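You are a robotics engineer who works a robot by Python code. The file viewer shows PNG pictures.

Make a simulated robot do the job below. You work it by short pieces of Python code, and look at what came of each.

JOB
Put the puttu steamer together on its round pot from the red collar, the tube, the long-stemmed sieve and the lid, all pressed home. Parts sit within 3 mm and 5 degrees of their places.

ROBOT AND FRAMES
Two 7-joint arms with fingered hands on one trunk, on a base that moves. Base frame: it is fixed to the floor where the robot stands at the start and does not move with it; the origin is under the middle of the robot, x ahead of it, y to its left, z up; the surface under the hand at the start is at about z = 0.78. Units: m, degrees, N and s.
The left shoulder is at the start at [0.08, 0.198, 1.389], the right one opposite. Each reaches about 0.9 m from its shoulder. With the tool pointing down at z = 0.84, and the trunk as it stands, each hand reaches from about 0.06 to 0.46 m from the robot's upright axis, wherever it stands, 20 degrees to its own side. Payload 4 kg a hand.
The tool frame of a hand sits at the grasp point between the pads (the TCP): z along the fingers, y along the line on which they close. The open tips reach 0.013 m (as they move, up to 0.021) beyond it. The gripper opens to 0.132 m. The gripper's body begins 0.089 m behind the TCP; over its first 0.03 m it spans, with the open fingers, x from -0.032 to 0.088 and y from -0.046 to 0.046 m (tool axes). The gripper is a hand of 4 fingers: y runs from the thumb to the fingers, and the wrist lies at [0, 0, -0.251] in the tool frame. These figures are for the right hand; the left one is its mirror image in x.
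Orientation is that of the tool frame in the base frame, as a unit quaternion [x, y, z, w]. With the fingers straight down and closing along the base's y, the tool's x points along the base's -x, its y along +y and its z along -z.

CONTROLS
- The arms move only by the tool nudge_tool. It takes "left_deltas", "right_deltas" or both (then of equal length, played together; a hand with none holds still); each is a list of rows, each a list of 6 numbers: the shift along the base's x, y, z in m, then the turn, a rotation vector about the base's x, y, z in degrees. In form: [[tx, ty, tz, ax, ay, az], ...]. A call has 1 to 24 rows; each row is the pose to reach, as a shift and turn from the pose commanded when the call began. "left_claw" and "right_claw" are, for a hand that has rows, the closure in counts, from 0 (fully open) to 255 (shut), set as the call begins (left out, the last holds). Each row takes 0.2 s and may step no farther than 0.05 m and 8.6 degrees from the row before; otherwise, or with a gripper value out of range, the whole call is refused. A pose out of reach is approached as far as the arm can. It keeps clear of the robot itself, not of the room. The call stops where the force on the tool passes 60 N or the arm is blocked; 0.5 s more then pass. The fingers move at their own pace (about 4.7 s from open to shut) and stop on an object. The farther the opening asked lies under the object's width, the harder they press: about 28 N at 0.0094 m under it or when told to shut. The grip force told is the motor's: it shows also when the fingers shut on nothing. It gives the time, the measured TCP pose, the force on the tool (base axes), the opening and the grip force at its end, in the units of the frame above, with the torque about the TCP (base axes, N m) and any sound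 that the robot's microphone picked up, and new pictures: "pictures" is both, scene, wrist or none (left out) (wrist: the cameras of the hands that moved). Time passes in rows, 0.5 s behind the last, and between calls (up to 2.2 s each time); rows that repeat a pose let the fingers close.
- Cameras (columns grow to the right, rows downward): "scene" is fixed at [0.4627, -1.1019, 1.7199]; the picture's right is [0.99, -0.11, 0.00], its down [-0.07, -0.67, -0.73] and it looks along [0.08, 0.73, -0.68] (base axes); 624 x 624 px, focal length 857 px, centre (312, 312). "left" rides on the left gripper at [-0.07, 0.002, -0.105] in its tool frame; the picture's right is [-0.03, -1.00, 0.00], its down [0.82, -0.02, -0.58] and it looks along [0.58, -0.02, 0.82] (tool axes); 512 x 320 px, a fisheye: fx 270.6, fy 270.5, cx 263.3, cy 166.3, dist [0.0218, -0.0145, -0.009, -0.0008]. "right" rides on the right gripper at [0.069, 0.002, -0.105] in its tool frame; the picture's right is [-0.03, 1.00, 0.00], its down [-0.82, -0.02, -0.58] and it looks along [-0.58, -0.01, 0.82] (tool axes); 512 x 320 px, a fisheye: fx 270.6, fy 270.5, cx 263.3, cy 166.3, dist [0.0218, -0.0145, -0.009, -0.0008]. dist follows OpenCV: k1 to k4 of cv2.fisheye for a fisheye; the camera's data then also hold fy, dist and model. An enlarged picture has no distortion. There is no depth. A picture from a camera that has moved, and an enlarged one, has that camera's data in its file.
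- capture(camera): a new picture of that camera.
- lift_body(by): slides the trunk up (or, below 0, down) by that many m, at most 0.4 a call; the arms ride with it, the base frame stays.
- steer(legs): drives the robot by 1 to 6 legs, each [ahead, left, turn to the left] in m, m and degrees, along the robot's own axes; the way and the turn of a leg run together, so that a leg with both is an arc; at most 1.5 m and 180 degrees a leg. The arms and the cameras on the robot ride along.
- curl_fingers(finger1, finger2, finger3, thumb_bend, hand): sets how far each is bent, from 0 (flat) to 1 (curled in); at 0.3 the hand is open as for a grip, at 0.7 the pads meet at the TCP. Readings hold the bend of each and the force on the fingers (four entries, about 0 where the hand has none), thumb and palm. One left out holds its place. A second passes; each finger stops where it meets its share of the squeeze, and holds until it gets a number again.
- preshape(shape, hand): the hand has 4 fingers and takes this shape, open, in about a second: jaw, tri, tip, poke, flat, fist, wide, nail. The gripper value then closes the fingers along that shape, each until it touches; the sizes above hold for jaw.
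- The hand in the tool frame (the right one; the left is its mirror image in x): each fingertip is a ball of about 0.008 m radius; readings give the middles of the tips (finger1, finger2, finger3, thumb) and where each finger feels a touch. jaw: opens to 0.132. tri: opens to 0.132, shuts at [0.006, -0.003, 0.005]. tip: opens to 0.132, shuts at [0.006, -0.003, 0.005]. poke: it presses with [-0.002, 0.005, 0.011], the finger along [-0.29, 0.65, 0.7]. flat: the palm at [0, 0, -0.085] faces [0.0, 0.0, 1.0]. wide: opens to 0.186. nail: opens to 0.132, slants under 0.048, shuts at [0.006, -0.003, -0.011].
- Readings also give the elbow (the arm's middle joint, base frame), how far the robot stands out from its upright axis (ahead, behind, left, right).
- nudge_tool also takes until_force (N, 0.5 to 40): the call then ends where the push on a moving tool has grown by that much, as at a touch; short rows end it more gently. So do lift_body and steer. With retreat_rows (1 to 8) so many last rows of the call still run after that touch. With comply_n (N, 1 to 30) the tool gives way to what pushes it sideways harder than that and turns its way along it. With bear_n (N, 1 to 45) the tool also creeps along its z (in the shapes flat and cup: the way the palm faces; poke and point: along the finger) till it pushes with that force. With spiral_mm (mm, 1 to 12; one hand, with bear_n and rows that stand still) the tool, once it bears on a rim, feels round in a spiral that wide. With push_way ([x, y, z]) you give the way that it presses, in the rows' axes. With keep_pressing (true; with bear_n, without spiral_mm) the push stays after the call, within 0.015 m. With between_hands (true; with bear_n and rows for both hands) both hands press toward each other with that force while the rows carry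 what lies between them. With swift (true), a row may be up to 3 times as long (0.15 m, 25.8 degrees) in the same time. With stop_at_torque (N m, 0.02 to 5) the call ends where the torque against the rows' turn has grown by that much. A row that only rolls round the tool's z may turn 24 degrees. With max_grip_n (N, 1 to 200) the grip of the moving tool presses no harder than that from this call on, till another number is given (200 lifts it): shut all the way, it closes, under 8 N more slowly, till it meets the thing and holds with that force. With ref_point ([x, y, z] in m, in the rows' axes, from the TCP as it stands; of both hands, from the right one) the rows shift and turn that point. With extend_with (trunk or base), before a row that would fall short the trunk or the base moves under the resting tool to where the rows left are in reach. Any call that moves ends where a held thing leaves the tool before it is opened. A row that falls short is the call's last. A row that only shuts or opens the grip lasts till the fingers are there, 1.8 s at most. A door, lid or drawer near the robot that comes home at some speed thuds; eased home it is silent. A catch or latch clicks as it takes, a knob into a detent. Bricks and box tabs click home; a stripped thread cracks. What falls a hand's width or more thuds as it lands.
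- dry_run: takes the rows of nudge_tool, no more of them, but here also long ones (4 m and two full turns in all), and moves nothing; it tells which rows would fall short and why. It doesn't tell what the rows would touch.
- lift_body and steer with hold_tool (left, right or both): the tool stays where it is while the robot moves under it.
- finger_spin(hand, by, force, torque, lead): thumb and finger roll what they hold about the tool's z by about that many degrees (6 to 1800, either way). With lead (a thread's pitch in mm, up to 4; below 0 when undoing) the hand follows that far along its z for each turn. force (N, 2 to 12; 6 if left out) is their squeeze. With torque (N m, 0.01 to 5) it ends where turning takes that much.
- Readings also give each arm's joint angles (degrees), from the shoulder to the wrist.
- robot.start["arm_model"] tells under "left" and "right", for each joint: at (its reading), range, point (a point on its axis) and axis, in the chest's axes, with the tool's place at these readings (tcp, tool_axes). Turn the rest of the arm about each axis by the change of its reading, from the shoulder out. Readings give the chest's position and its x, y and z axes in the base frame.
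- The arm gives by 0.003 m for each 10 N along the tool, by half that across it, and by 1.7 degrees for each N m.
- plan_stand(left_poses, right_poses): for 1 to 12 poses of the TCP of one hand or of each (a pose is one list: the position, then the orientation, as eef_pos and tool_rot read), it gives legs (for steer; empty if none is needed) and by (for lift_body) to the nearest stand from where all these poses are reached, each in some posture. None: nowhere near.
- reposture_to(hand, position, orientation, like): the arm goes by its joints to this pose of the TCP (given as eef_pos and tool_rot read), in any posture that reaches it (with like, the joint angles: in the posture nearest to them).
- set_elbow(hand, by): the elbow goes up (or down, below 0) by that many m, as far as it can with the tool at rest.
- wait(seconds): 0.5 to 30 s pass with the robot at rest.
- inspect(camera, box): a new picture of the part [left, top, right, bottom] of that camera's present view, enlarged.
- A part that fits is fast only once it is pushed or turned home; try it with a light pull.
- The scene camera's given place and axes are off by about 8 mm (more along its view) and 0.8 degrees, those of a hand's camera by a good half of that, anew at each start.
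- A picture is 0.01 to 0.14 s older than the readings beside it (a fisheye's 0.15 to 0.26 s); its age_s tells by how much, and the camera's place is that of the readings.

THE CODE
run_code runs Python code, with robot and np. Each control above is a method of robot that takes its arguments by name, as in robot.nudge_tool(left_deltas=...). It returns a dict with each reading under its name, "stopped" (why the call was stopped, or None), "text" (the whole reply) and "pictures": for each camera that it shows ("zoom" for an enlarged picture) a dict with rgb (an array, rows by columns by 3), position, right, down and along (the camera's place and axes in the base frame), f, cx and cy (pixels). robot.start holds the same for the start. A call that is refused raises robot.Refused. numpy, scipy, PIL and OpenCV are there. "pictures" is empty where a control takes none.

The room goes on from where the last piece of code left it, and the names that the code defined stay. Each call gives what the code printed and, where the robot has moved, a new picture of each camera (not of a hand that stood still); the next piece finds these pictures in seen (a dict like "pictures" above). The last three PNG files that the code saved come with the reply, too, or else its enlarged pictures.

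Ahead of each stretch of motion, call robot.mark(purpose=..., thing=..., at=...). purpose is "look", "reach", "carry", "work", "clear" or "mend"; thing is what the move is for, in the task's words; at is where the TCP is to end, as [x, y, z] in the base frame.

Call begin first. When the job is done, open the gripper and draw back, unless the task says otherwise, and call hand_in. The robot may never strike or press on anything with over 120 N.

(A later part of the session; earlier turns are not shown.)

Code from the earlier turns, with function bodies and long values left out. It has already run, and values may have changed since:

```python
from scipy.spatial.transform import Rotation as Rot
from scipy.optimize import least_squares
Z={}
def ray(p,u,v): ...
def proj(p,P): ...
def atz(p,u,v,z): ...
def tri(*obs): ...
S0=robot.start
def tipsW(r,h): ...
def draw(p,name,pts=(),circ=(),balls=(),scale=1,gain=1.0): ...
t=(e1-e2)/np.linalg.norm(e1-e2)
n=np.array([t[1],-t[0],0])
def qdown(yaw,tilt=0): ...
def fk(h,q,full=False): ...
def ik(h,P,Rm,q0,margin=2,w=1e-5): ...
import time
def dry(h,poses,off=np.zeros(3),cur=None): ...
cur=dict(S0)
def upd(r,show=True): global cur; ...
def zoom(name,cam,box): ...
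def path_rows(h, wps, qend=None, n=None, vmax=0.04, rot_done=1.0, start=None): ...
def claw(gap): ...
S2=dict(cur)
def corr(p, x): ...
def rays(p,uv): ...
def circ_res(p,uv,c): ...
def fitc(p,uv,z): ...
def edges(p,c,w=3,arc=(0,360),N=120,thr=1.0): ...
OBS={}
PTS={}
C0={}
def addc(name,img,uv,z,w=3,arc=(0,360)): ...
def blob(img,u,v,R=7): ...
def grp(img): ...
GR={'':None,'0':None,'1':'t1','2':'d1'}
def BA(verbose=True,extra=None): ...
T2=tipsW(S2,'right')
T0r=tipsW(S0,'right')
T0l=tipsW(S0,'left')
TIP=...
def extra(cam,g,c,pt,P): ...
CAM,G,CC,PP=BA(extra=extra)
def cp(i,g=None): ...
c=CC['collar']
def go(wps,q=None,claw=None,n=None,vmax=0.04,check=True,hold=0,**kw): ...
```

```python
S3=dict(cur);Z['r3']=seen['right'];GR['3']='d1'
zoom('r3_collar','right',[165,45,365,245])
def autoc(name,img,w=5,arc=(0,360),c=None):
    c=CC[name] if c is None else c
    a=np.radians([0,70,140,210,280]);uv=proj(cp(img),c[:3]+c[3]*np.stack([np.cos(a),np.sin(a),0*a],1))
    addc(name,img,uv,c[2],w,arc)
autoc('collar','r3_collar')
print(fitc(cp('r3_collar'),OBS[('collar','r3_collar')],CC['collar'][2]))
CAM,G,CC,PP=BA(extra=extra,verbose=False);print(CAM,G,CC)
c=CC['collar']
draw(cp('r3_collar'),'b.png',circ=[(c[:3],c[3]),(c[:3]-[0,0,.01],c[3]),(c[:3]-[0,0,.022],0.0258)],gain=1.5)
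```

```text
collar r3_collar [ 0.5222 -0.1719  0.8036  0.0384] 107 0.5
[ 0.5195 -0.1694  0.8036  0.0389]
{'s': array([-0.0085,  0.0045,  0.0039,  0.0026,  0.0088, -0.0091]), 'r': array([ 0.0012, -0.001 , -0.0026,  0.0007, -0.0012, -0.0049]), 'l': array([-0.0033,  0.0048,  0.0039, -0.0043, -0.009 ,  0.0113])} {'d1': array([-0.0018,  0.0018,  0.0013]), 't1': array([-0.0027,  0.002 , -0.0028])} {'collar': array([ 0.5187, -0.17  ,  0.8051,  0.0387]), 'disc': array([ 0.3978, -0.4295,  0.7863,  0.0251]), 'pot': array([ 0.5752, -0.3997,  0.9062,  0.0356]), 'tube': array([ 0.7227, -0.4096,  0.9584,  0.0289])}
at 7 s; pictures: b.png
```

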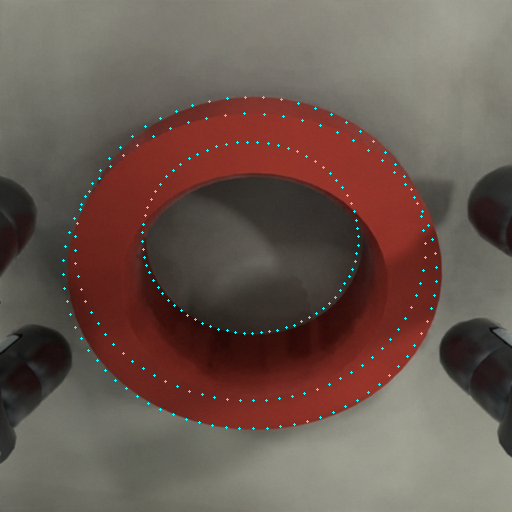

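```python
r=upd(robot.nudge_tool(right_deltas=[[0,0,0,0,0,0]],right_claw=claw(0.055)))
print(r['text'])
```

```text
stopped: None
  clock 8.0
  right_eef_pos [0.5201, -0.1747, 0.8042]
  right_tool_rot [0.0, 1.0, 0.0, 0.001]
  right_wrist_force [-0.5, -0.6, 1.0]
  right_wrist_torque [0.03, 0.0, -0.01]
  right_finger_gap 0.0614
  right_finger_force 22.0
  right_fingertips [[0.0179, 0.0394, 0.0054], [-0.0185, 0.04, 0.0047], [-0.0178, -0.0388, 0.005], [0.0198, -0.038, 0.0054]]
  right_finger forces [24.2, 24.9, 22.8, 0.1, 23.6, 0.0]
  right_joint angles [-7.3, -4.9, 11.9, 88.5, 140.8, 117.0, 58.2]
  robot x, y, heading [0.0906, -0.0233, -0.1]
  chest position [0.0931, -0.0215, 1.3931]
  * left_mean force [0.03, 0.04, 0.11]
  * right_mean force [0.05, -0.11, 0.1]
  * right_touch [[0.0156, 0.0363, 0.0046], [-0.0165, 0.036, 0.005], [-0.0169, -0.0345, 0.0054], [0.017, -0.0343, 0.0052]]
  * right joints allow a turn about the tool's z of [110.0, -230.0]
clock: 8.0
left_eef_pos: [0.6477, 0.1217, 1.0759]
left_tool_rot: [-0.175, 0.985, 0.0, 0.002]
left_wrist_force: [-0.7, 0.8, 0.8]
left_mean force: [0.03, 0.04, 0.11]
left_wrist_torque: [-0.03, 0.0, 0.03]
left_finger_gap: 0.132
left_finger_force: 0.0
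left_shape: jaw
left_bend: [0.3, 0.3, 0.3, 0.3]
left_finger forces: [0.1, 0.0, 0.0, 0.0, 0.0, 0.0]
left_fingertips: [[-0.0181, 0.0738, 0.0052], [0.0181, 0.0743, 0.0054], [0.0176, -0.0737, 0.0052], [-0.0183, -0.0742, 0.005]]
left_joint angles: [-6.7, 6.1, 68.1, 44.1, 105.9, 163.8, -137.3]
left_elbow: [0.3581, 0.1544, 1.2165]
right_eef_pos: [0.5201, -0.1747, 0.8042]
right_tool_rot: [0.0, 1.0, 0.0, 0.001]
right_wrist_force: [-0.5, -0.6, 1.0]
right_mean force: [0.05, -0.11, 0.1]
right_wrist_torque: [0.03, 0.0, -0.01]
right_finger_gap: 0.0614
right_finger_force: 22.0
right_shape: jaw
right_bend: [0.51, 0.51, 0.52, 0.51]
right_finger forces: [24.2, 24.9, 22.8, 0.1, 23.6, 0.0]
right_fingertips: [[0.0179, 0.0394, 0.0054], [-0.0185, 0.04, 0.0047], [-0.0178, -0.0388, 0.005], [0.0198, -0.038, 0.0054]]
right_touch: [[0.0156, 0.0363, 0.0046], [-0.0165, 0.036, 0.005], [-0.0169, -0.0345, 0.0054], [0.017, -0.0343, 0.0052]]
right_joint angles: [-7.3, -4.9, 11.9, 88.5, 140.8, 117.0, 58.2]
right_elbow: [0.2103, -0.216, 1.0645]
right joints allow a turn about the tool's z of: [110.0, -230.0]
trunk travel left (down, up): [-0.803, 0.037]
robot x, y, heading: [0.0906, -0.0233, -0.1]
stands out: [0.647, 0.275, 0.275, 0.275]
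chest position: [0.0931, -0.0215, 1.3931]
chest axes: [[1.0, -0.0001, -0.0022], [0.0001, 1.0, 0.0001], [0.0022, -0.0001, 1.0]]
at 8 s; pictures: scene, right
```

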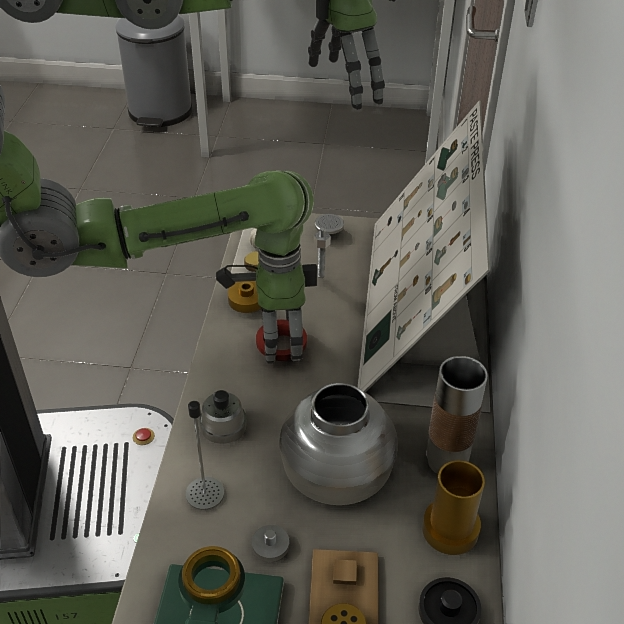

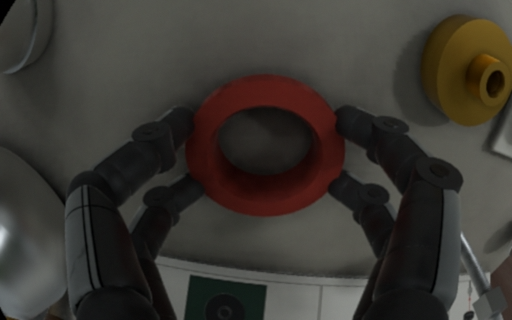

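```python
robot.mark(purpose='carry',thing='red collar',at=[0.577,-0.4025,0.916])
r=go([[0.522,-0.182,0.86],[0.545,-0.27,0.945],[0.571,-0.38,0.956],[0.577,-0.4025,0.943]],qdown(0),vmax=0.035)
```

```text
stopped: None
  clock 11.6
  right_eef_pos [0.5763, -0.4009, 0.943]
  right_tool_rot [0.0, 1.0, 0.0, 0.001]
  right_wrist_force [0.8, 0.4, -0.3]
  right_wrist_torque [-0.02, 0.02, -0.01]
  right_finger_gap 0.0621
  right_finger_force 21.5
  right_fingertips [[0.0183, 0.0393, 0.005], [-0.0185, 0.04, 0.0047], [-0.0178, -0.0388, 0.005], [0.0187, -0.0391, 0.0057]]
  right_finger forces [19.9, 21.0, 20.8, 0.0, 20.9, 0.1]
  right_joint angles [24.3, 4.3, 33.6, 73.4, 123.0, 144.3, 8.6]
  robot x, y, heading [0.0906, -0.0233, -0.1]
  chest position [0.0934, -0.0211, 1.3971]
  * right_touch [[0.016, 0.0357, 0.0049], [-0.0154, 0.0359, 0.0051], [-0.0164, -0.0343, 0.0051], [0.0156, -0.0345, 0.0049]]
  * right joints allow a turn about the tool's z of [170.0, -200.0]
at 12 s; pictures: scene, right
```

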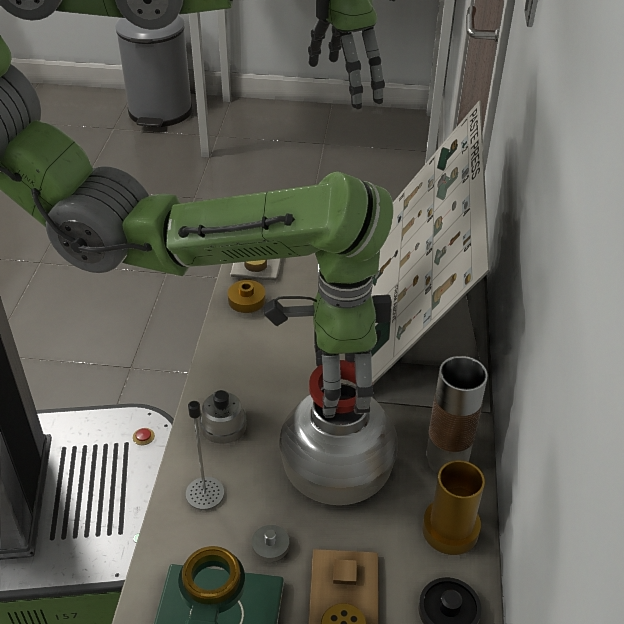

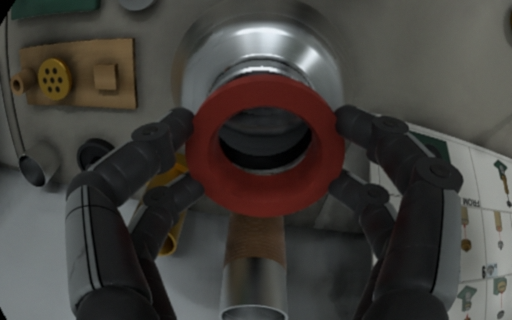

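```python
S4=dict(cur);Z['r4']=seen['right'];GR['4']='d1'
zoom('r4_c','right',[165,35,365,235]);zoom('s4_c','scene',[290,345,394,449]);zoom('r4_tube','right',[200,260,310,320])
c=CC['pot'];C=np.array(S4['right_eef_pos'])+G['d1']+[0,0.0007,0]
for i,nm in (('r4_c','a.png'),('s4_c','b.png')):
    draw(cp(i),nm,circ=[(c[:3],c[3]),(C,0.0387)],gain=1.5,scale=2)
c=CC['tube'];draw(cp('r4_tube'),'c.png',circ=[(c[:3],c[3])],gain=1.5)
```

```text
at 12 s; pictures: a.png, b.png, c.png
```

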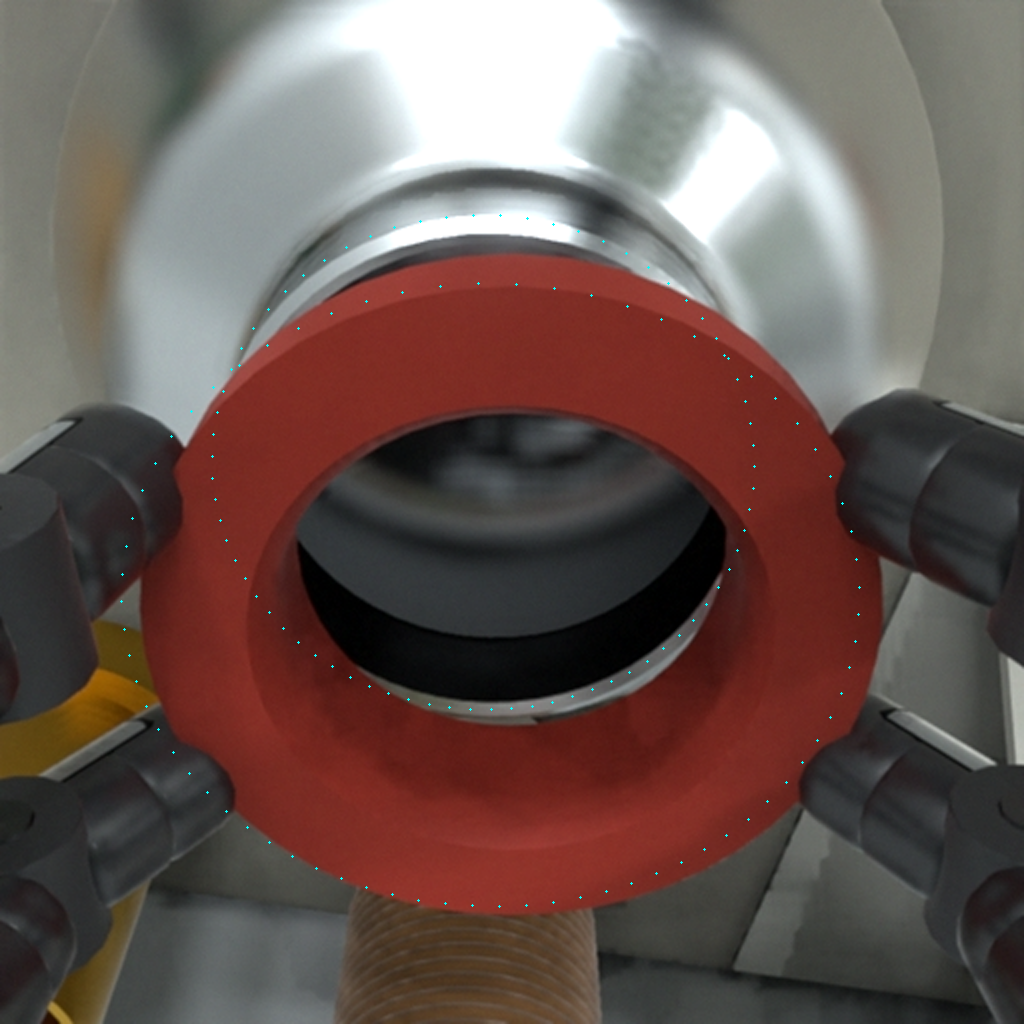

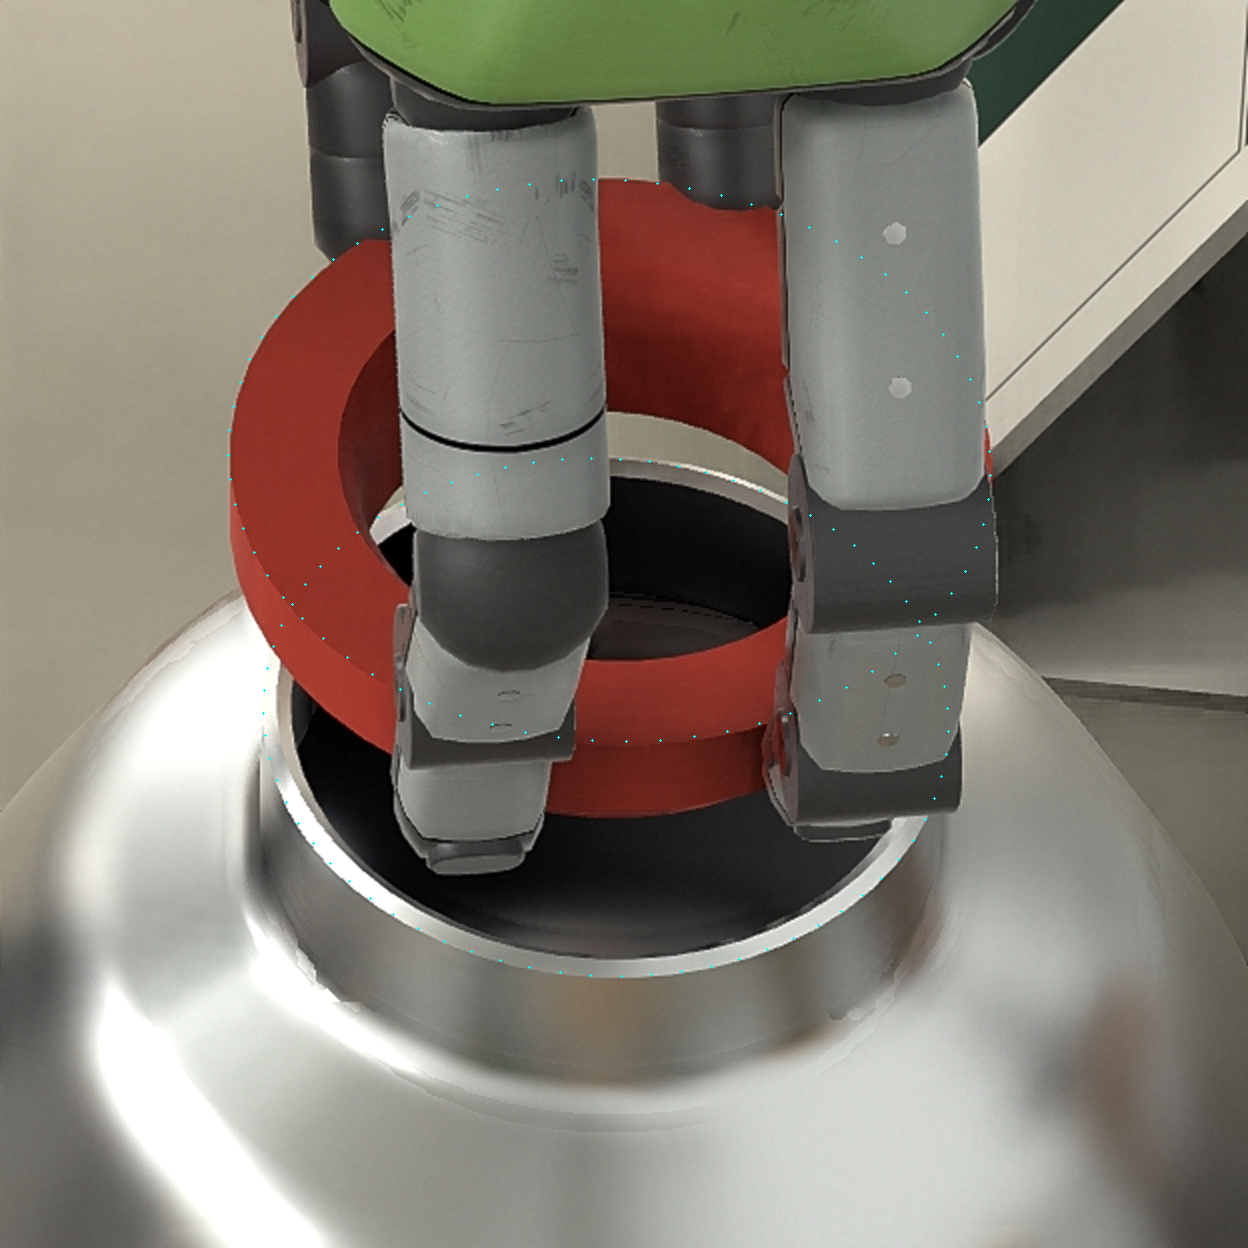

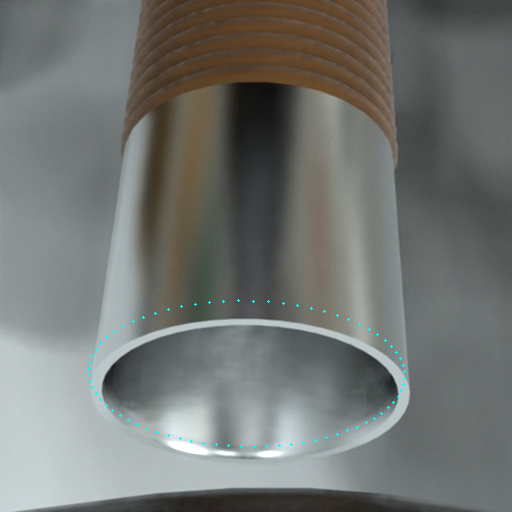

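```python
def addarcs(name,img,c,arcs,w=4,p=None):
    p=p or cp(img)
    e=np.vstack([x for x in [edges(p,c,w,a,N=int((a[1]-a[0])/3)) for a in arcs] if len(x)])
    c2=fitc(p,e,c[2]);r=circ_res(p,e,c2);e=e[abs(r)<1.0]
    OBS[(name,img)]=e;C0.setdefault(name,np.array(c));print(name,img,c2,len(e),round(float(r.std()),2))
addc('collar4','r4_c',[(70.5,302),(441,300),(256,143.5),(256,457)],0.944)
addarcs('collar4','s4_c',np.r_[C,0.0387],[(135,225),(265,285),(78,86),(-4,4)])
addc('tube','r4_tube',[(92,392),(410,392),(248,319),(250,461)],0.96)
cpot=CC['pot']+[0,0.0012,0,0]
addarcs('pot','r4_c',cpot,[(135,225),(-40,35)],w=3)
def grp(img):
    if img[0]=='s': return []
    k=img.split('_')[0][1:]
    return GR.get(k,[])
GR={'':['v0'],'0':['v0'],'1':['t1'],'2':['d1','v2'],'3':['d1','v3'],'4':['d1','v4']}
GS={'t1':0.004,'d1':0.002,'v0':0.0005,'v2':0.0005,'v3':0.0005,'v4':0.0005}
def BA(verbose=True,extra=None):
    cn=sorted({k[0] for k in OBS});pn=sorted(PTS);gn=sorted(GS)
    x0=np.r_[np.zeros(18),np.zeros(6*len(gn)),np.concatenate([C0[k] for k in cn]),np.concatenate([tri(*[(Z[i],*uv) for i,uv in PTS[k].items()])[0] for k in pn])]
    def un(x):
        cam={'s':x[:6],'r':x[6:12],'l':x[12:18]};i=18
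        g={k:x[i+6*j:i+6*j+6] for j,k in enumerate(gn)};i+=6*len(gn)
        c={k:x[i+4*j:i+4*j+4] for j,k in enumerate(cn)};i+=4*len(cn)
        p={k:x[i+3*j:i+3*j+3] for j,k in enumerate(pn)}
        return cam,g,c,p
    def res(x,rep=False):
        cam,g,c,pt=un(x);ca={}
        def P(i):
            if i not in ca: ca[i]=cp(i,cam,g)
            return ca[i]
        out=[cam['s']/np.r_[.005,.005,.008,[np.radians(.5)]*3],cam['r']/np.r_[.003,.003,.004,[np.radians(.3)]*3],cam['l']/np.r_[.003,.003,.004,[np.radians(.3)]*3]]
        out+=[g[k]/np.r_[[GS[k]]*2,min(GS[k],0.001),[0.002]*3] for k in gn]
        for (k,i),e in OBS.items():
            p=P(i);m=abs((c[k][:3]-p['position'])@p['along'])/p['f']
            rr=circ_res(p,e[::2],c[k])*m; out.append(rr/0.0002*np.sqrt(4/len(rr)))
            if rep: print(k,i,round(float(np.sqrt((rr**2).mean())*1000),2),end='; ')
        for k in pn:
            for i,uv in PTS[k].items():
                p=P(i);m=abs((pt[k]-p['position'])@p['along'])/p['f']
                rr=(proj(p,pt[k])[0]-uv)*m; out.append(rr/0.0004)
        if extra: out.append(extra(cam,g,c,pt,P))
        return np.concatenate(out)
    s=least_squares(res,x0,x_scale=1e-3,loss='soft_l1',f_scale=2,max_nfev=25)
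    sd=np.sqrt(np.diag(np.linalg.inv(s.jac.T@s.jac)))
    A=un(s.x);B=un(sd)
    if verbose:
        res(s.x,True);print(s.cost)
        for a,b in zip(A,B):
            for k in a:
                if k[0]!='h': print(k,a[k],'+-',np.round(b[k]*1000,1))
    return A
def gsum(gs,g=None):
    g=g or G
    return sum([g[k] for k in gs if k in g],np.zeros(6))
def cp(i,cam=None,g=None):
    cam=cam or CAM; o=gsum(grp(i),g)
    p=corr(Z[i],cam[i[0]]+np.r_[0,0,0,o[3:]]);p['position']=p['position']+o[:3];return p
def extra(cam,g,c,pt,P):
    out=[]
    for i,X,uv,gg,sd in TIP:
        p=P(i);X=X+gsum(GR['2'] if gg else GR['0'],g)[:3];m=((X-p['position'])@p['along'])/p['f']
        out.append((proj(p,X)[0]-uv)*m/np.array(sd)/1.5)
    out.append((c['collar4'][:2]-(np.array(S4['right_eef_pos'])+gsum(GR['4'],g)[:3]+[0,0.0006,0])[:2])/0.0004)
    return np.concatenate(out)
t0=time.time();CAM,G,CC,PP=BA(extra=extra);print(time.time()-t0)
print('pot - collar',CC['pot']-CC['collar4'])
```

```text
collar4 r4_c [ 0.5779 -0.3991  0.944   0.0383] 96 0.71
collar4 s4_c [ 0.5746 -0.3988  0.9443  0.0387] 36 0.71
tube r4_tube [ 0.7236 -0.4121  0.96    0.0286] 73 0.85
pot r4_c [ 0.575  -0.3986  0.9062  0.0354] 28 0.44
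collar s_collar 0.09; collar r2_collar 0.07; collar l1_collar 0.09; collar l_collar 0.08; pot s_pot 0.21; pot r_pot 0.24; pot r1_pot 0.15; pot r2_pot 0.34; tube s_tube 0.05; tube r1_pot 0.17; disc s_sieve 0.23; disc r_sieve 0.23; disc r1_sieve 0.5; collar r3_collar 0.09; collar4 r4_c 0.11; collar4 s4_c 0.06; tube r4_tube 0.1; pot r4_c 0.1; 63.142239752954325
s [-0.0076 -0.0015  0.0022 -0.0037  0.0091 -0.0079] +- [2.3 2.1 2.7 1.9 2.1 2.4]
r [ 0.0013 -0.0011 -0.0027 -0.0006 -0.0087 -0.0053] +- [0.6 0.6 0.8 2.1 2.5 2.5]
l [-0.0013  0.0042  0.004  -0.0036 -0.0042  0.0031] +- [2.  1.9 1.6 4.4 4.7 5.1]
d1 [-0.0006  0.0001  0.0002  0.0003 -0.002  -0.0022] +- [0.9 1.  0.7 1.6 2.  1.8]
t1 [-0.0025  0.002  -0.0009  0.0006 -0.0008 -0.    ] +- [0.6 0.6 0.5 1.3 1.4 1.4]
v0 [ 0.0001 -0.0001  0.0002 -0.0016  0.001   0.0019] +- [0.5 0.5 0.5 1.4 1.4 1.5]
v2 [-0.0002  0.0013  0.0005 -0.0004  0.0011 -0.0017] +- [0.4 0.6 0.4 1.6 1.8 1.8]
v3 [ 0.     -0.0008  0.0001 -0.0001 -0.0013 -0.    ] +- [0.4 0.5 0.4 1.9 2.1 2. ]
v4 [ 0.0002 -0.0002 -0.0005  0.0008 -0.0017 -0.0004] +- [0.4 0.5 0.5 1.7 2.  1.7]
collar [ 0.5197 -0.173   0.8047  0.0387] +- [1.  1.2 1.3 0.1]
collar4 [ 0.5758 -0.3997  0.944   0.0388] +- [0.9 1.  1.1 0.2]
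disc [ 0.3984 -0.4319  0.7873  0.0251] +- [0.8 1.  1.3 0.1]
pot [ 0.5761 -0.4023  0.9075  0.0357] +- [0.9 1.  1.1 0.1]
tube [ 0.7234 -0.4125  0.96    0.0289] +- [1.2 1.2 1.2 0.1]
lt [ 0.4261 -0.3185  0.8472] +- [0.8 1.  1.2]
sb [ 0.3984 -0.4319  0.7867] +- [0.8 1.  1.3]
st [ 0.3984 -0.4318  0.9617] +- [0.7 0.8 1.2]
4.807587385177612
pot - collar [ 0.0003 -0.0026 -0.0365 -0.0031]
at 12 s; pictures: none, as the robot has not moved
```

```python
dx,dy=0.0003,-0.0024
rows=[[dx,dy,-0.005,0,0,0]]+[[dx,dy,-z,0,0,0] for z in (0.010,0.014,0.017,0.020,0.022,0.024,0.026,0.028)]
r=upd(robot.nudge_tool(right_deltas=rows,until_force=6))
```

```text
stopped: None
  clock 13.9
  right_eef_pos [0.5775, -0.4025, 0.917]
  right_tool_rot [0.0, 1.0, -0.001, 0.001]
  right_wrist_force [-1.9, -1.1, 1.8]
  right_wrist_torque [-0.05, 0.03, 0.01]
  right_finger_gap 0.0621
  right_finger_force 21.2
  right_fingertips [[0.0175, 0.0396, 0.0054], [-0.0185, 0.04, 0.0047], [-0.0178, -0.0388, 0.005], [0.0187, -0.0391, 0.0057]]
  right_finger forces [20.3, 20.5, 20.8, 0.0, 21.6, 0.0]
  right_joint angles [24.5, 6.1, 28.1, 73.5, 128.3, 137.1, 13.7]
  robot x, y, heading [0.0905, -0.0233, -0.1]
  chest position [0.0943, -0.0208, 1.3977]
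  * right_touch [[0.0161, 0.0353, 0.0049], [-0.0169, 0.0372, 0.0052], [-0.0158, -0.0353, 0.0055], [0.016, -0.0347, 0.005]]
  * right joints allow a turn about the tool's z of [160.0, -200.0]
  * heard snap
at 14 s; pictures: scene, right
```

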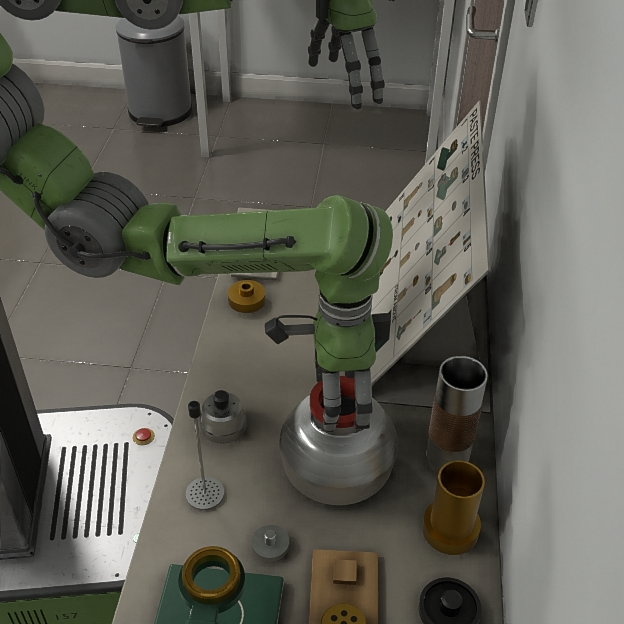

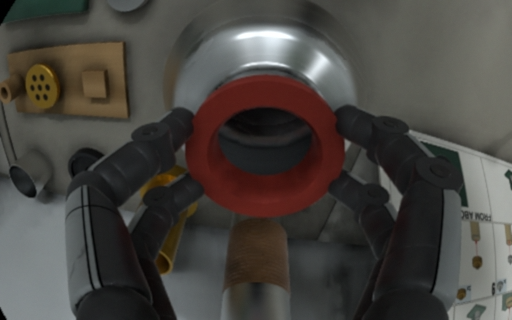

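```python
print(r['text'].split('\n')[-3:], r['text'].split('\n')[:2])
robot.mark(purpose='work',thing='red collar',at=[0.5775,-0.4025,0.916])
r=upd(robot.nudge_tool(right_deltas=[[0,0,-z,0,0,0] for z in (0.0015,0.003,0.0045,0.006)],until_force=13))
```

```text
['chest position: [0.0943, -0.0208, 1.3977]', 'chest axes: [[1.0, -0.0002, -0.002], [0.0002, 1.0, 0.0006], [0.002, -0.0006, 1.0]]', 'heard: snap'] ['clock: 13.9', 'left_eef_pos: [0.6473, 0.1217, 1.0765]']
stopped: None
  clock 15.2
  right_eef_pos [0.5766, -0.4025, 0.9155]
  right_tool_rot [0.001, 1.0, 0.0, 0.004]
  right_wrist_force [-5.2, -1.8, 14.9]
  right_wrist_torque [-0.03, 0.1, -0.01]
  right_finger_gap 0.0622
  right_finger_force 21.8
  right_fingertips [[0.0175, 0.0396, 0.0054], [-0.0185, 0.04, 0.0047], [-0.0178, -0.0388, 0.005], [0.0187, -0.0391, 0.0057]]
  right_finger forces [22.1, 20.5, 21.3, 0.1, 22.7, 0.0]
  right_joint angles [24.5, 6.5, 27.5, 73.4, 128.9, 136.2, 14.4]
  robot x, y, heading [0.0905, -0.0233, -0.1]
  chest position [0.0916, -0.0207, 1.3974]
  * right_touch [[0.0163, 0.0353, 0.0051], [-0.0158, 0.0359, 0.0044], [-0.0162, -0.0351, 0.0056], [0.0153, -0.035, 0.0054]]
  * right joints allow a turn about the tool's z of [160.0, -200.0]
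at 15 s; pictures: scene
```

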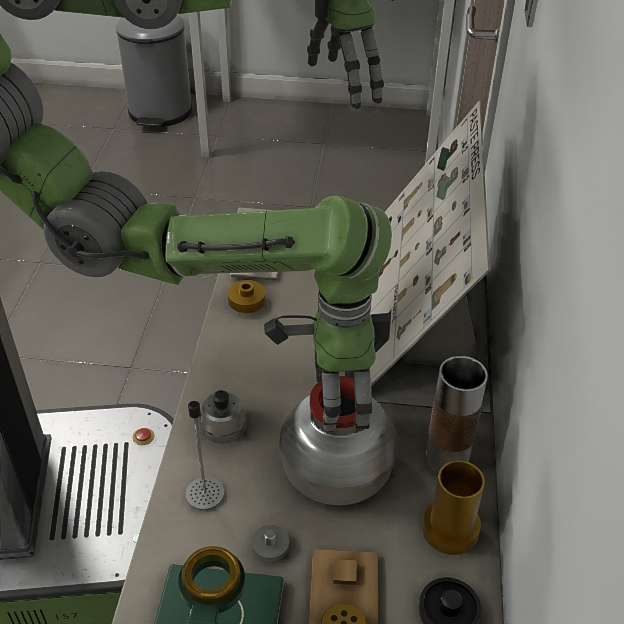

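```python
r=upd(robot.nudge_tool(right_deltas=[[-0.0005,0,z,0,0,0] for z in (0.004,0.008,0.0098,0.0098,0.0098)],pictures='wrist'))
S5=dict(cur)
zoom('r5_c','right',[165,35,365,235]);zoom('s5_c','scene',[290,360,394,464])
```

```text
stopped: None
  clock 16.7
  right_eef_pos [0.5767, -0.4029, 0.9172]
  right_tool_rot [-0.001, 1.0, 0.0, 0.001]
  right_wrist_force [-1.2, 0.2, -6.1]
  right_wrist_torque [-0.06, 0.02, 0.0]
  right_finger_gap 0.0622
  right_finger_force 21.2
  right_fingertips [[0.0175, 0.0396, 0.0054], [-0.0185, 0.04, 0.0047], [-0.0178, -0.0388, 0.005], [0.0187, -0.0391, 0.0057]]
  right_finger forces [20.3, 20.5, 21.2, 0.1, 20.0, 0.0]
  right_joint angles [24.5, 5.8, 28.4, 73.6, 128.0, 137.5, 13.4]
  robot x, y, heading [0.0906, -0.0233, -0.1]
  chest position [0.0949, -0.0227, 1.3973]
  * left_mean force [0.1, -0.34, -0.13]
  * right_mean force [-0.44, 0.4, -4.75]
  * right_touch [[0.0161, 0.0353, 0.005], [-0.0155, 0.036, 0.0045], [-0.016, -0.0353, 0.0047], [0.0157, -0.0351, 0.0049]]
  * right joints allow a turn about the tool's z of [160.0, -200.0]
at 17 s; pictures: scene, 077_zoom.png, 078_zoom.png
```

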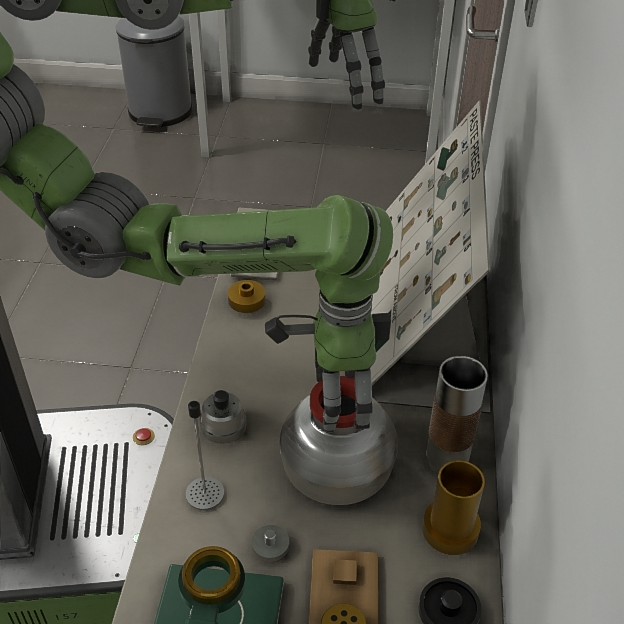

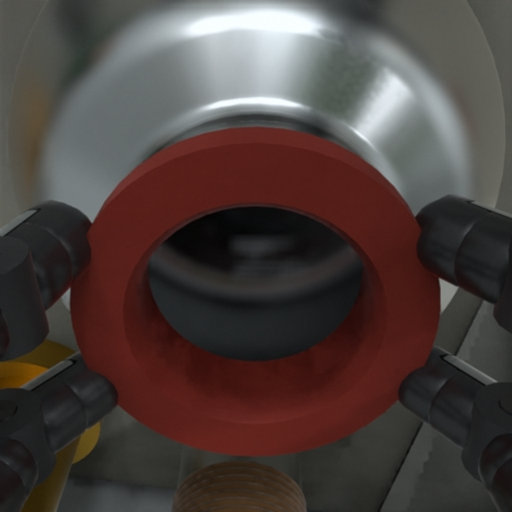

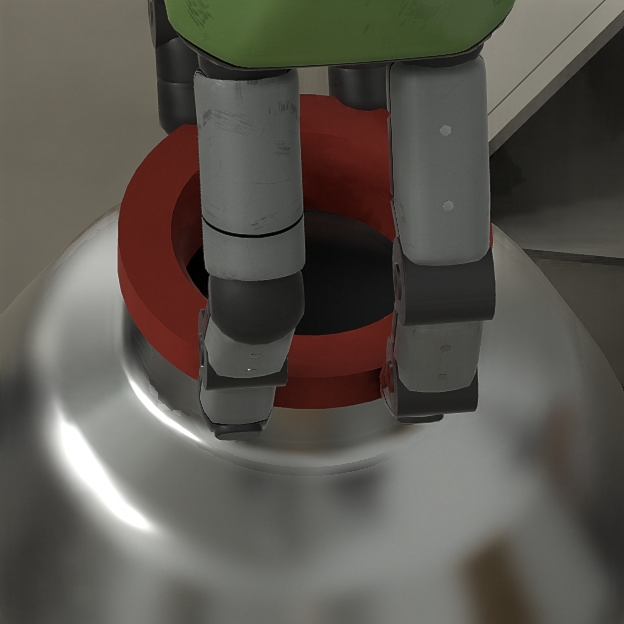

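```python
for img,l in (('s_tube',[(478,620),(463,300),(447,0)]),('r_pot',[(0,297),(170,315),(400,343)]),('r1_pot',[(62,203),(147,214),(430,251)])):
    for uv in l:
        P=atz(cp(img),*uv,0.782); print('wall',img,P,round(P@n,4))
print('tube',CC['tube'][:3]@n,CC['tube'][:3]@t)
for uv in [(360,390),(375,222)]:
    P=atz(cp('s0'),*uv,0.785); print('sign',P,P@n,P@t)
for uv in [(425,20)]:
    P=atz(cp('r1_pot'),*uv,0.785); print('sign',P,P@n,P@t)
P=atz(cp('r1_pot'),308,236,0.785); print('sign foot',P,P@n,P@t)
rr=path_rows('right',[[0.585,-0.403,0.94],[0.66,-0.411,0.94],[0.724,-0.4126,0.928],[0.724,-0.4126,1.08],[0.5767,-0.4027,1.08]],qdown(0))
print(robot.dry_run(right_deltas=rr)['text'])
zoom('s5_h','scene',[270,180,430,400])
P=np.array(cur['right_eef_pos'])
draw(cp('s5_h'),'a.png',circ=[(P+[0,0,0.13],0.06),(P+[0,0,0.251],0.06)],pts=[P+[0,0,0.13],P+[0,0,0.251]],gain=1.3)
```

```text
wall s_tube [ 0.7834 -0.4531  0.782 ] 0.8631
wall s_tube [ 0.8115 -0.3311  0.782 ] 0.8641
wall s_tube [ 0.8416 -0.1975  0.782 ] 0.8644
wall r_pot [ 0.7569 -0.586   0.782 ] 0.8662
wall r_pot [ 0.7835 -0.4516  0.782 ] 0.863
wall r_pot [ 0.8268 -0.2597  0.782 ] 0.8634
wall r1_pot [ 0.7737 -0.4978  0.782 ] 0.8635
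wall r1_pot [ 0.7858 -0.4421  0.782 ] 0.8632
wall r1_pot [ 0.8284 -0.2479  0.782 ] 0.8625
tube 0.7957806916644066 -0.24530794408191442
sign [ 0.6263 -0.2729  0.785 ] 0.6706425830752497 -0.13015476925280148
sign [0.7135 0.1269 0.785 ] 0.6688620988366709 0.2790730481656513
sign [ 0.6203 -0.2907  0.785 ] 0.6686516590673341 -0.1488492479917021
sign foot [ 0.8066 -0.3342  0.785 ] 0.8599593046203603 -0.15077871042299826
every row is in reach
right fingertips at the last pose, as now bent (base frame): [[0.559, -0.363, 1.077], [0.595, -0.362, 1.077], [0.595, -0.441, 1.077], [0.558, -0.441, 1.077]]
at 17 s; pictures: scene, a.png
```

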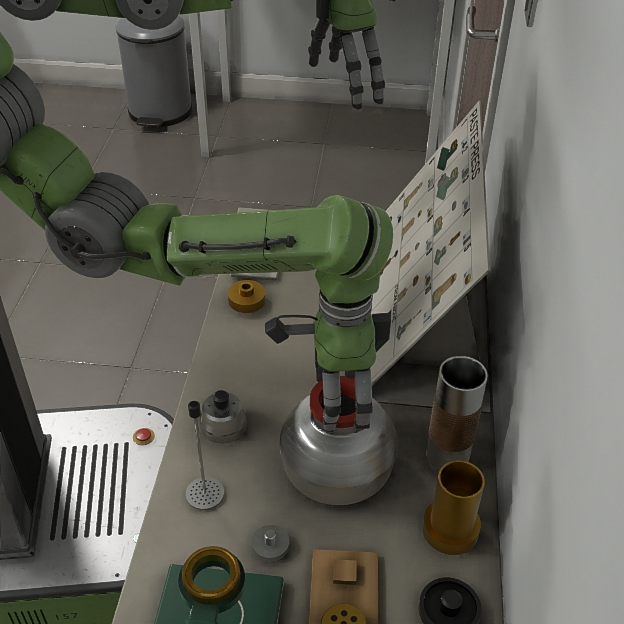

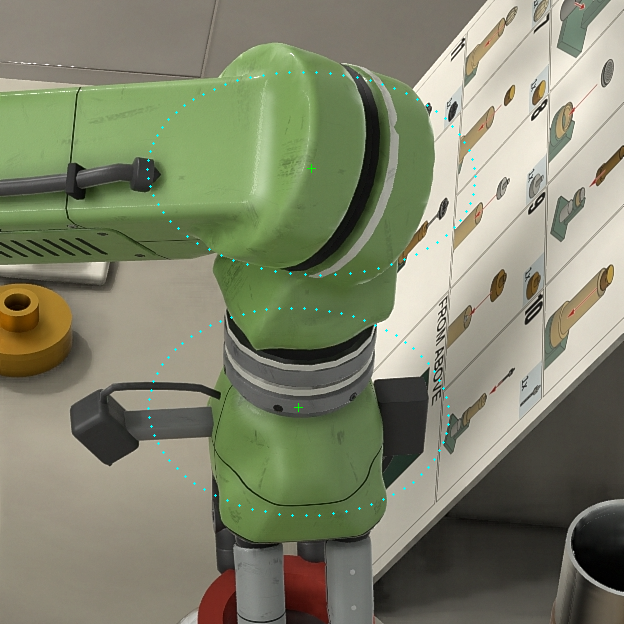

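```python
robot.mark(purpose='clear',thing='red collar',at=[0.585,-0.403,0.94])
r=upd(robot.nudge_tool(right_deltas=[[0,0,-0.002,0,0,0],[0,0,-0.002,0,0,0]],right_claw=claw(0.084)),show=False)
print(r['right_finger_gap'],r['right_finger forces'])
robot.mark(purpose='reach',thing='tube',at=[0.724,-0.4128,0.929])
r=go([[0.586,-0.4035,0.94],[0.66,-0.409,0.938],[0.7235,-0.4128,0.929]],qdown(-8),n=9)
```

```text
0.0744 [0.0, 0.1, 0.0, 0.0, 0.0, 0.0]
stopped: None
  clock 20.0
  right_eef_pos [0.7244, -0.4121, 0.9266]
  right_tool_rot [0.069, 0.998, 0.001, -0.004]
  right_wrist_force [0.3, -0.6, 0.1]
  right_wrist_torque [0.0, 0.01, 0.0]
  right_finger_gap 0.0847
  right_finger_force 0.2
  right_fingertips [[0.0176, 0.0498, 0.0052], [-0.018, 0.0496, 0.0053], [-0.0185, -0.0498, 0.0046], [0.0178, -0.0497, 0.0047]]
  right_finger forces [0.0, 0.0, 0.0, 0.0, 0.1, 0.0]
  right_joint angles [19.3, 47.5, 4.2, 40.2, 143.2, 112.4, 41.8]
  robot x, y, heading [0.0906, -0.0233, -0.1]
  chest position [0.0944, -0.0221, 1.3976]
  * right joints allow a turn about the tool's z of [130.0, -220.0]
at 20 s; pictures: scene, right
```

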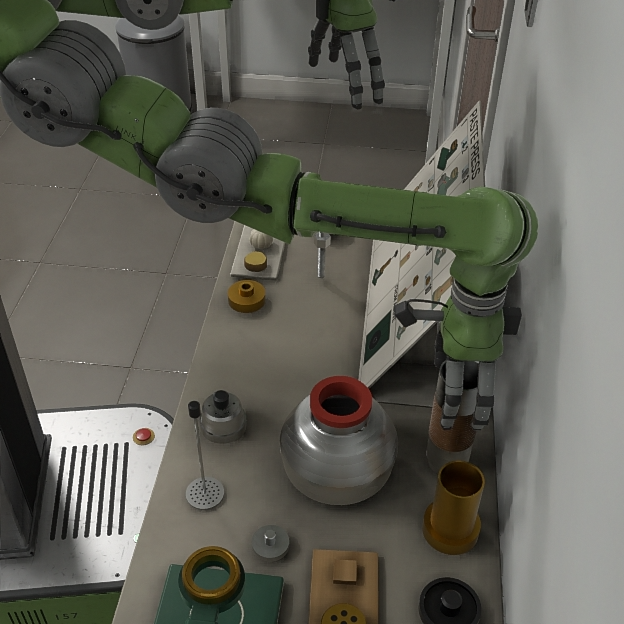

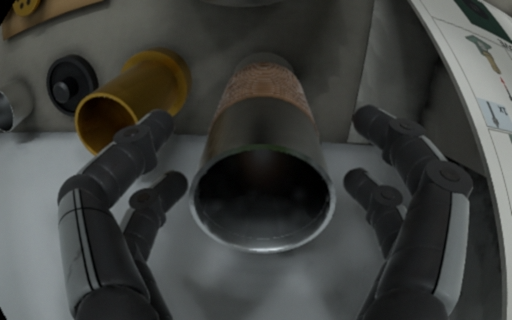

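```python
S6=dict(cur);GR['6']=['d1','v6'];GS['v6']=0.0006
zoom('r6_t','right',[150,40,375,265]);zoom('s6_c','scene',[290,355,394,459])
autoc('tube','r6_t',w=7)
autoc('cfin','s6_c',c=CC['pot']+[0,0,0.01,0.003])
print('tube',fitc(cp('r6_t'),OBS[('tube','r6_t')],0.960),'collar on pot',fitc(cp('s6_c'),OBS[('cfin','s6_c')],CC['pot'][2]+0.01),CC['pot'])
e=OBS.pop(('cfin','s6_c'))
c=CC['tube']
draw(cp('r6_t'),'a.png',circ=[(c[:3],c[3]),(c[:3]-[0,0,0.045],c[3]),(c[:3]-[0,0,0.16],c[3])],gain=1.8,scale=2)
c=CC['pot']
draw(cp('s6_c'),'b.png',circ=[(c[:3]+[0,0,0.01],0.0387)],gain=1.3)
```

```text
tube r6_t [ 0.7245 -0.4129  0.96    0.0276] 37 0.89
cfin s6_c [ 0.5738 -0.3991  0.9175  0.0389] 103 0.62
tube [ 0.7233 -0.4126  0.96    0.0283] collar on pot [ 0.5764 -0.4019  0.9175  0.0387] [ 0.5761 -0.4023  0.9075  0.0357]
at 20 s; pictures: a.png, b.png
```

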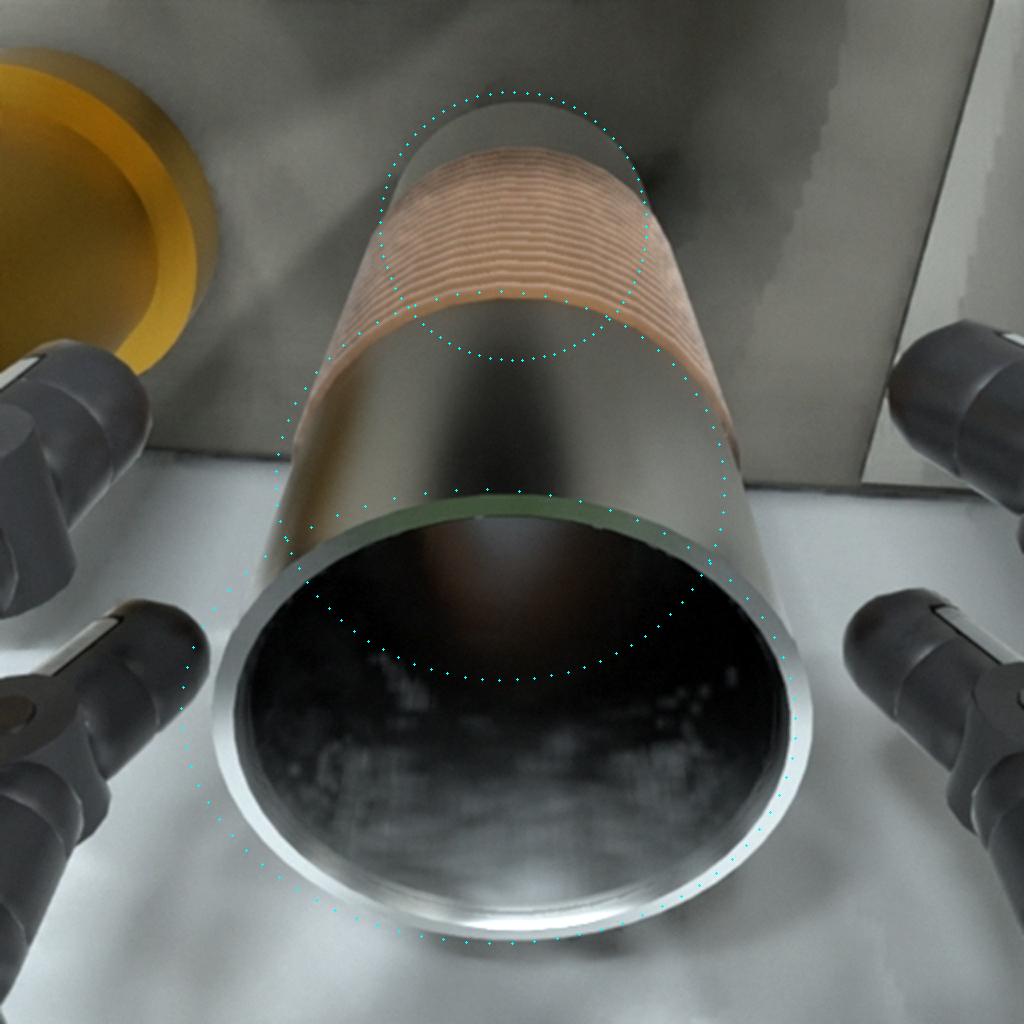

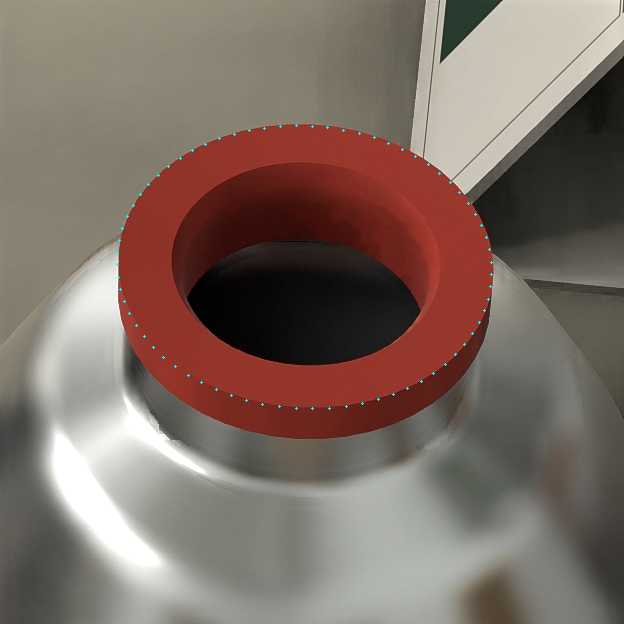

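```python
addc('tube','r6_t',[(106.5,355),(406,360),(255,247),(258,470)],0.958)
def fitr(p,e,R,z):
    c=fitc(p,e,z)
    s=least_squares(lambda x:circ_res(p,e,np.r_[x,R]),c[:3],x_scale=1e-3,loss='soft_l1',f_scale=0.4);return s.x
X=fitr(cp('r6_t'),OBS[('tube','r6_t')],0.0289,0.96)-gsum(GR['6'])[:3]
d=X-np.array(cur['right_eef_pos']);print(X,d)
assert np.linalg.norm(d[:2])<0.005
sh=[float(d[0]),float(d[1]-0.0004),0.0015]
rv=np.degrees((Rot.from_quat(qdown(-8))*Rot.from_quat(cur['right_tool_rot']).inv()).as_rotvec());print(rv)
row=sh+list(rv*0.7)
r=upd(robot.nudge_tool(right_deltas=[row]*9,right_claw=claw(0.030)))
```

```text
tube r6_t [ 0.7269 -0.4111  0.958   0.0284] 110 0.49
[ 0.7258 -0.4107  0.9583] [0.0014 0.0014 0.0317]
[-0.1462 -0.4491 -0.0899]
stopped: None
  clock 22.6
  right_eef_pos [0.7246, -0.4109, 0.9304]
  right_tool_rot [0.068, 0.998, 0.0, 0.003]
  right_wrist_force [0.2, 0.2, -0.9]
  right_wrist_torque [0.01, 0.05, 0.02]
  right_finger_gap 0.0411
  right_finger_force 28.2
  right_fingertips [[0.0177, 0.0267, 0.0054], [-0.0177, 0.0262, 0.0056], [-0.0178, -0.0279, 0.0052], [0.0184, -0.0279, 0.0043]]
  right_finger forces [26.6, 26.7, 24.6, 0.0, 25.1, 0.1]
  right_joint angles [19.3, 46.5, 5.0, 41.4, 143.0, 113.1, 41.5]
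  robot x, y, heading [0.0906, -0.0233, -0.1]
  chest position [0.0947, -0.0222, 1.3976]
  * left_mean force [-0.02, -0.03, 0.02]
  * right_mean force [-0.14, -0.1, 0.16]
  * right_touch [[0.016, 0.0228, 0.0048], [-0.0162, 0.0223, 0.005], [-0.0157, -0.0242, 0.0052], [0.0165, -0.0237, 0.0043]]
  * right joints allow a turn about the tool's z of [130.0, -220.0]
at 23 s; pictures: scene, right
```

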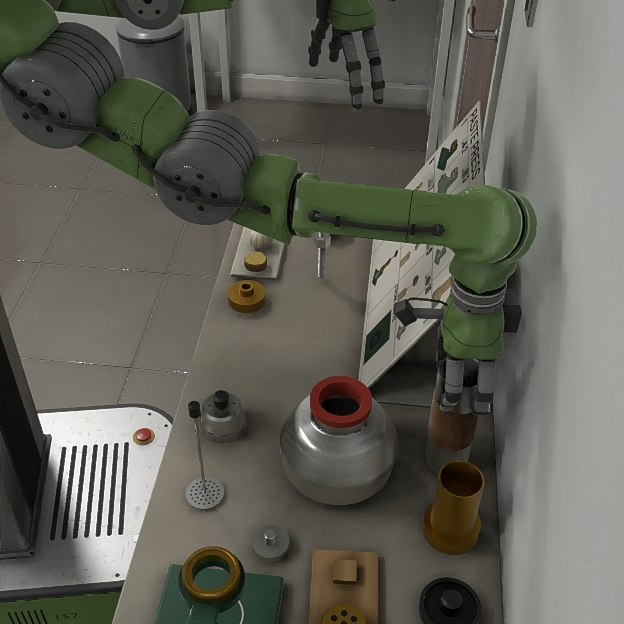

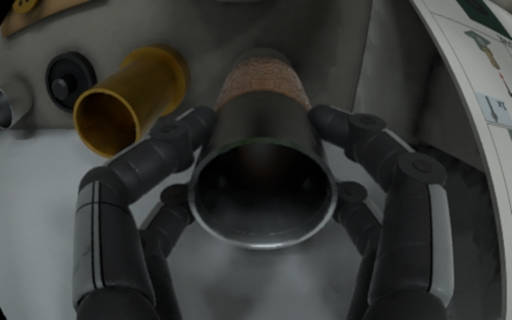

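```python
S7=dict(cur);GR['7']=['d1']
zoom('r7_t','right',[150,40,375,265])
robot.mark(purpose='carry',thing='tube',at=[0.5767,-0.402,1.048])
r=go([[0.720,-0.411,1.00],[0.675,-0.408,1.075],[0.62,-0.405,1.086],[0.5767,-0.402,1.081]],vmax=0.035)
S8=dict(cur);GR['8']=['d1'];
zoom('r8_t','right',[150,40,375,265]);zoom('r8_b','right',[215,15,315,115]);zoom('s8_t','scene',[255,255,435,435]);zoom('s8_b','scene',[290,335,394,439])
```

```text
stopped: None
  clock 25.9
  right_eef_pos [0.578, -0.403, 1.0809]
  right_tool_rot [0.068, 0.998, 0.0, 0.002]
  right_wrist_force [0.2, -0.3, -2.0]
  right_wrist_torque [-0.01, 0.01, 0.03]
  right_finger_gap 0.0411
  right_finger_force 28.1
  right_fingertips [[0.0177, 0.0267, 0.0054], [-0.0177, 0.0262, 0.0056], [-0.0178, -0.0279, 0.0052], [0.0184, -0.0279, 0.0043]]
  right_finger forces [26.6, 27.2, 24.7, 0.0, 25.1, 0.0]
  right_joint angles [24.6, -5.0, 79.5, 44.0, 105.1, 164.8, -1.7]
  robot x, y, heading [0.0906, -0.0233, -0.1]
  chest position [0.0939, -0.0222, 1.3976]
  * right_touch [[0.0159, 0.0226, 0.0048], [-0.0162, 0.022, 0.0051], [-0.0156, -0.0247, 0.005], [0.017, -0.0239, 0.0037]]
  * right joints allow a turn about the tool's z of [170.0, -180.0]
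at 26 s; pictures: scene, right, 095_zoom.png, 096_zoom.png, 097_zoom.png
```

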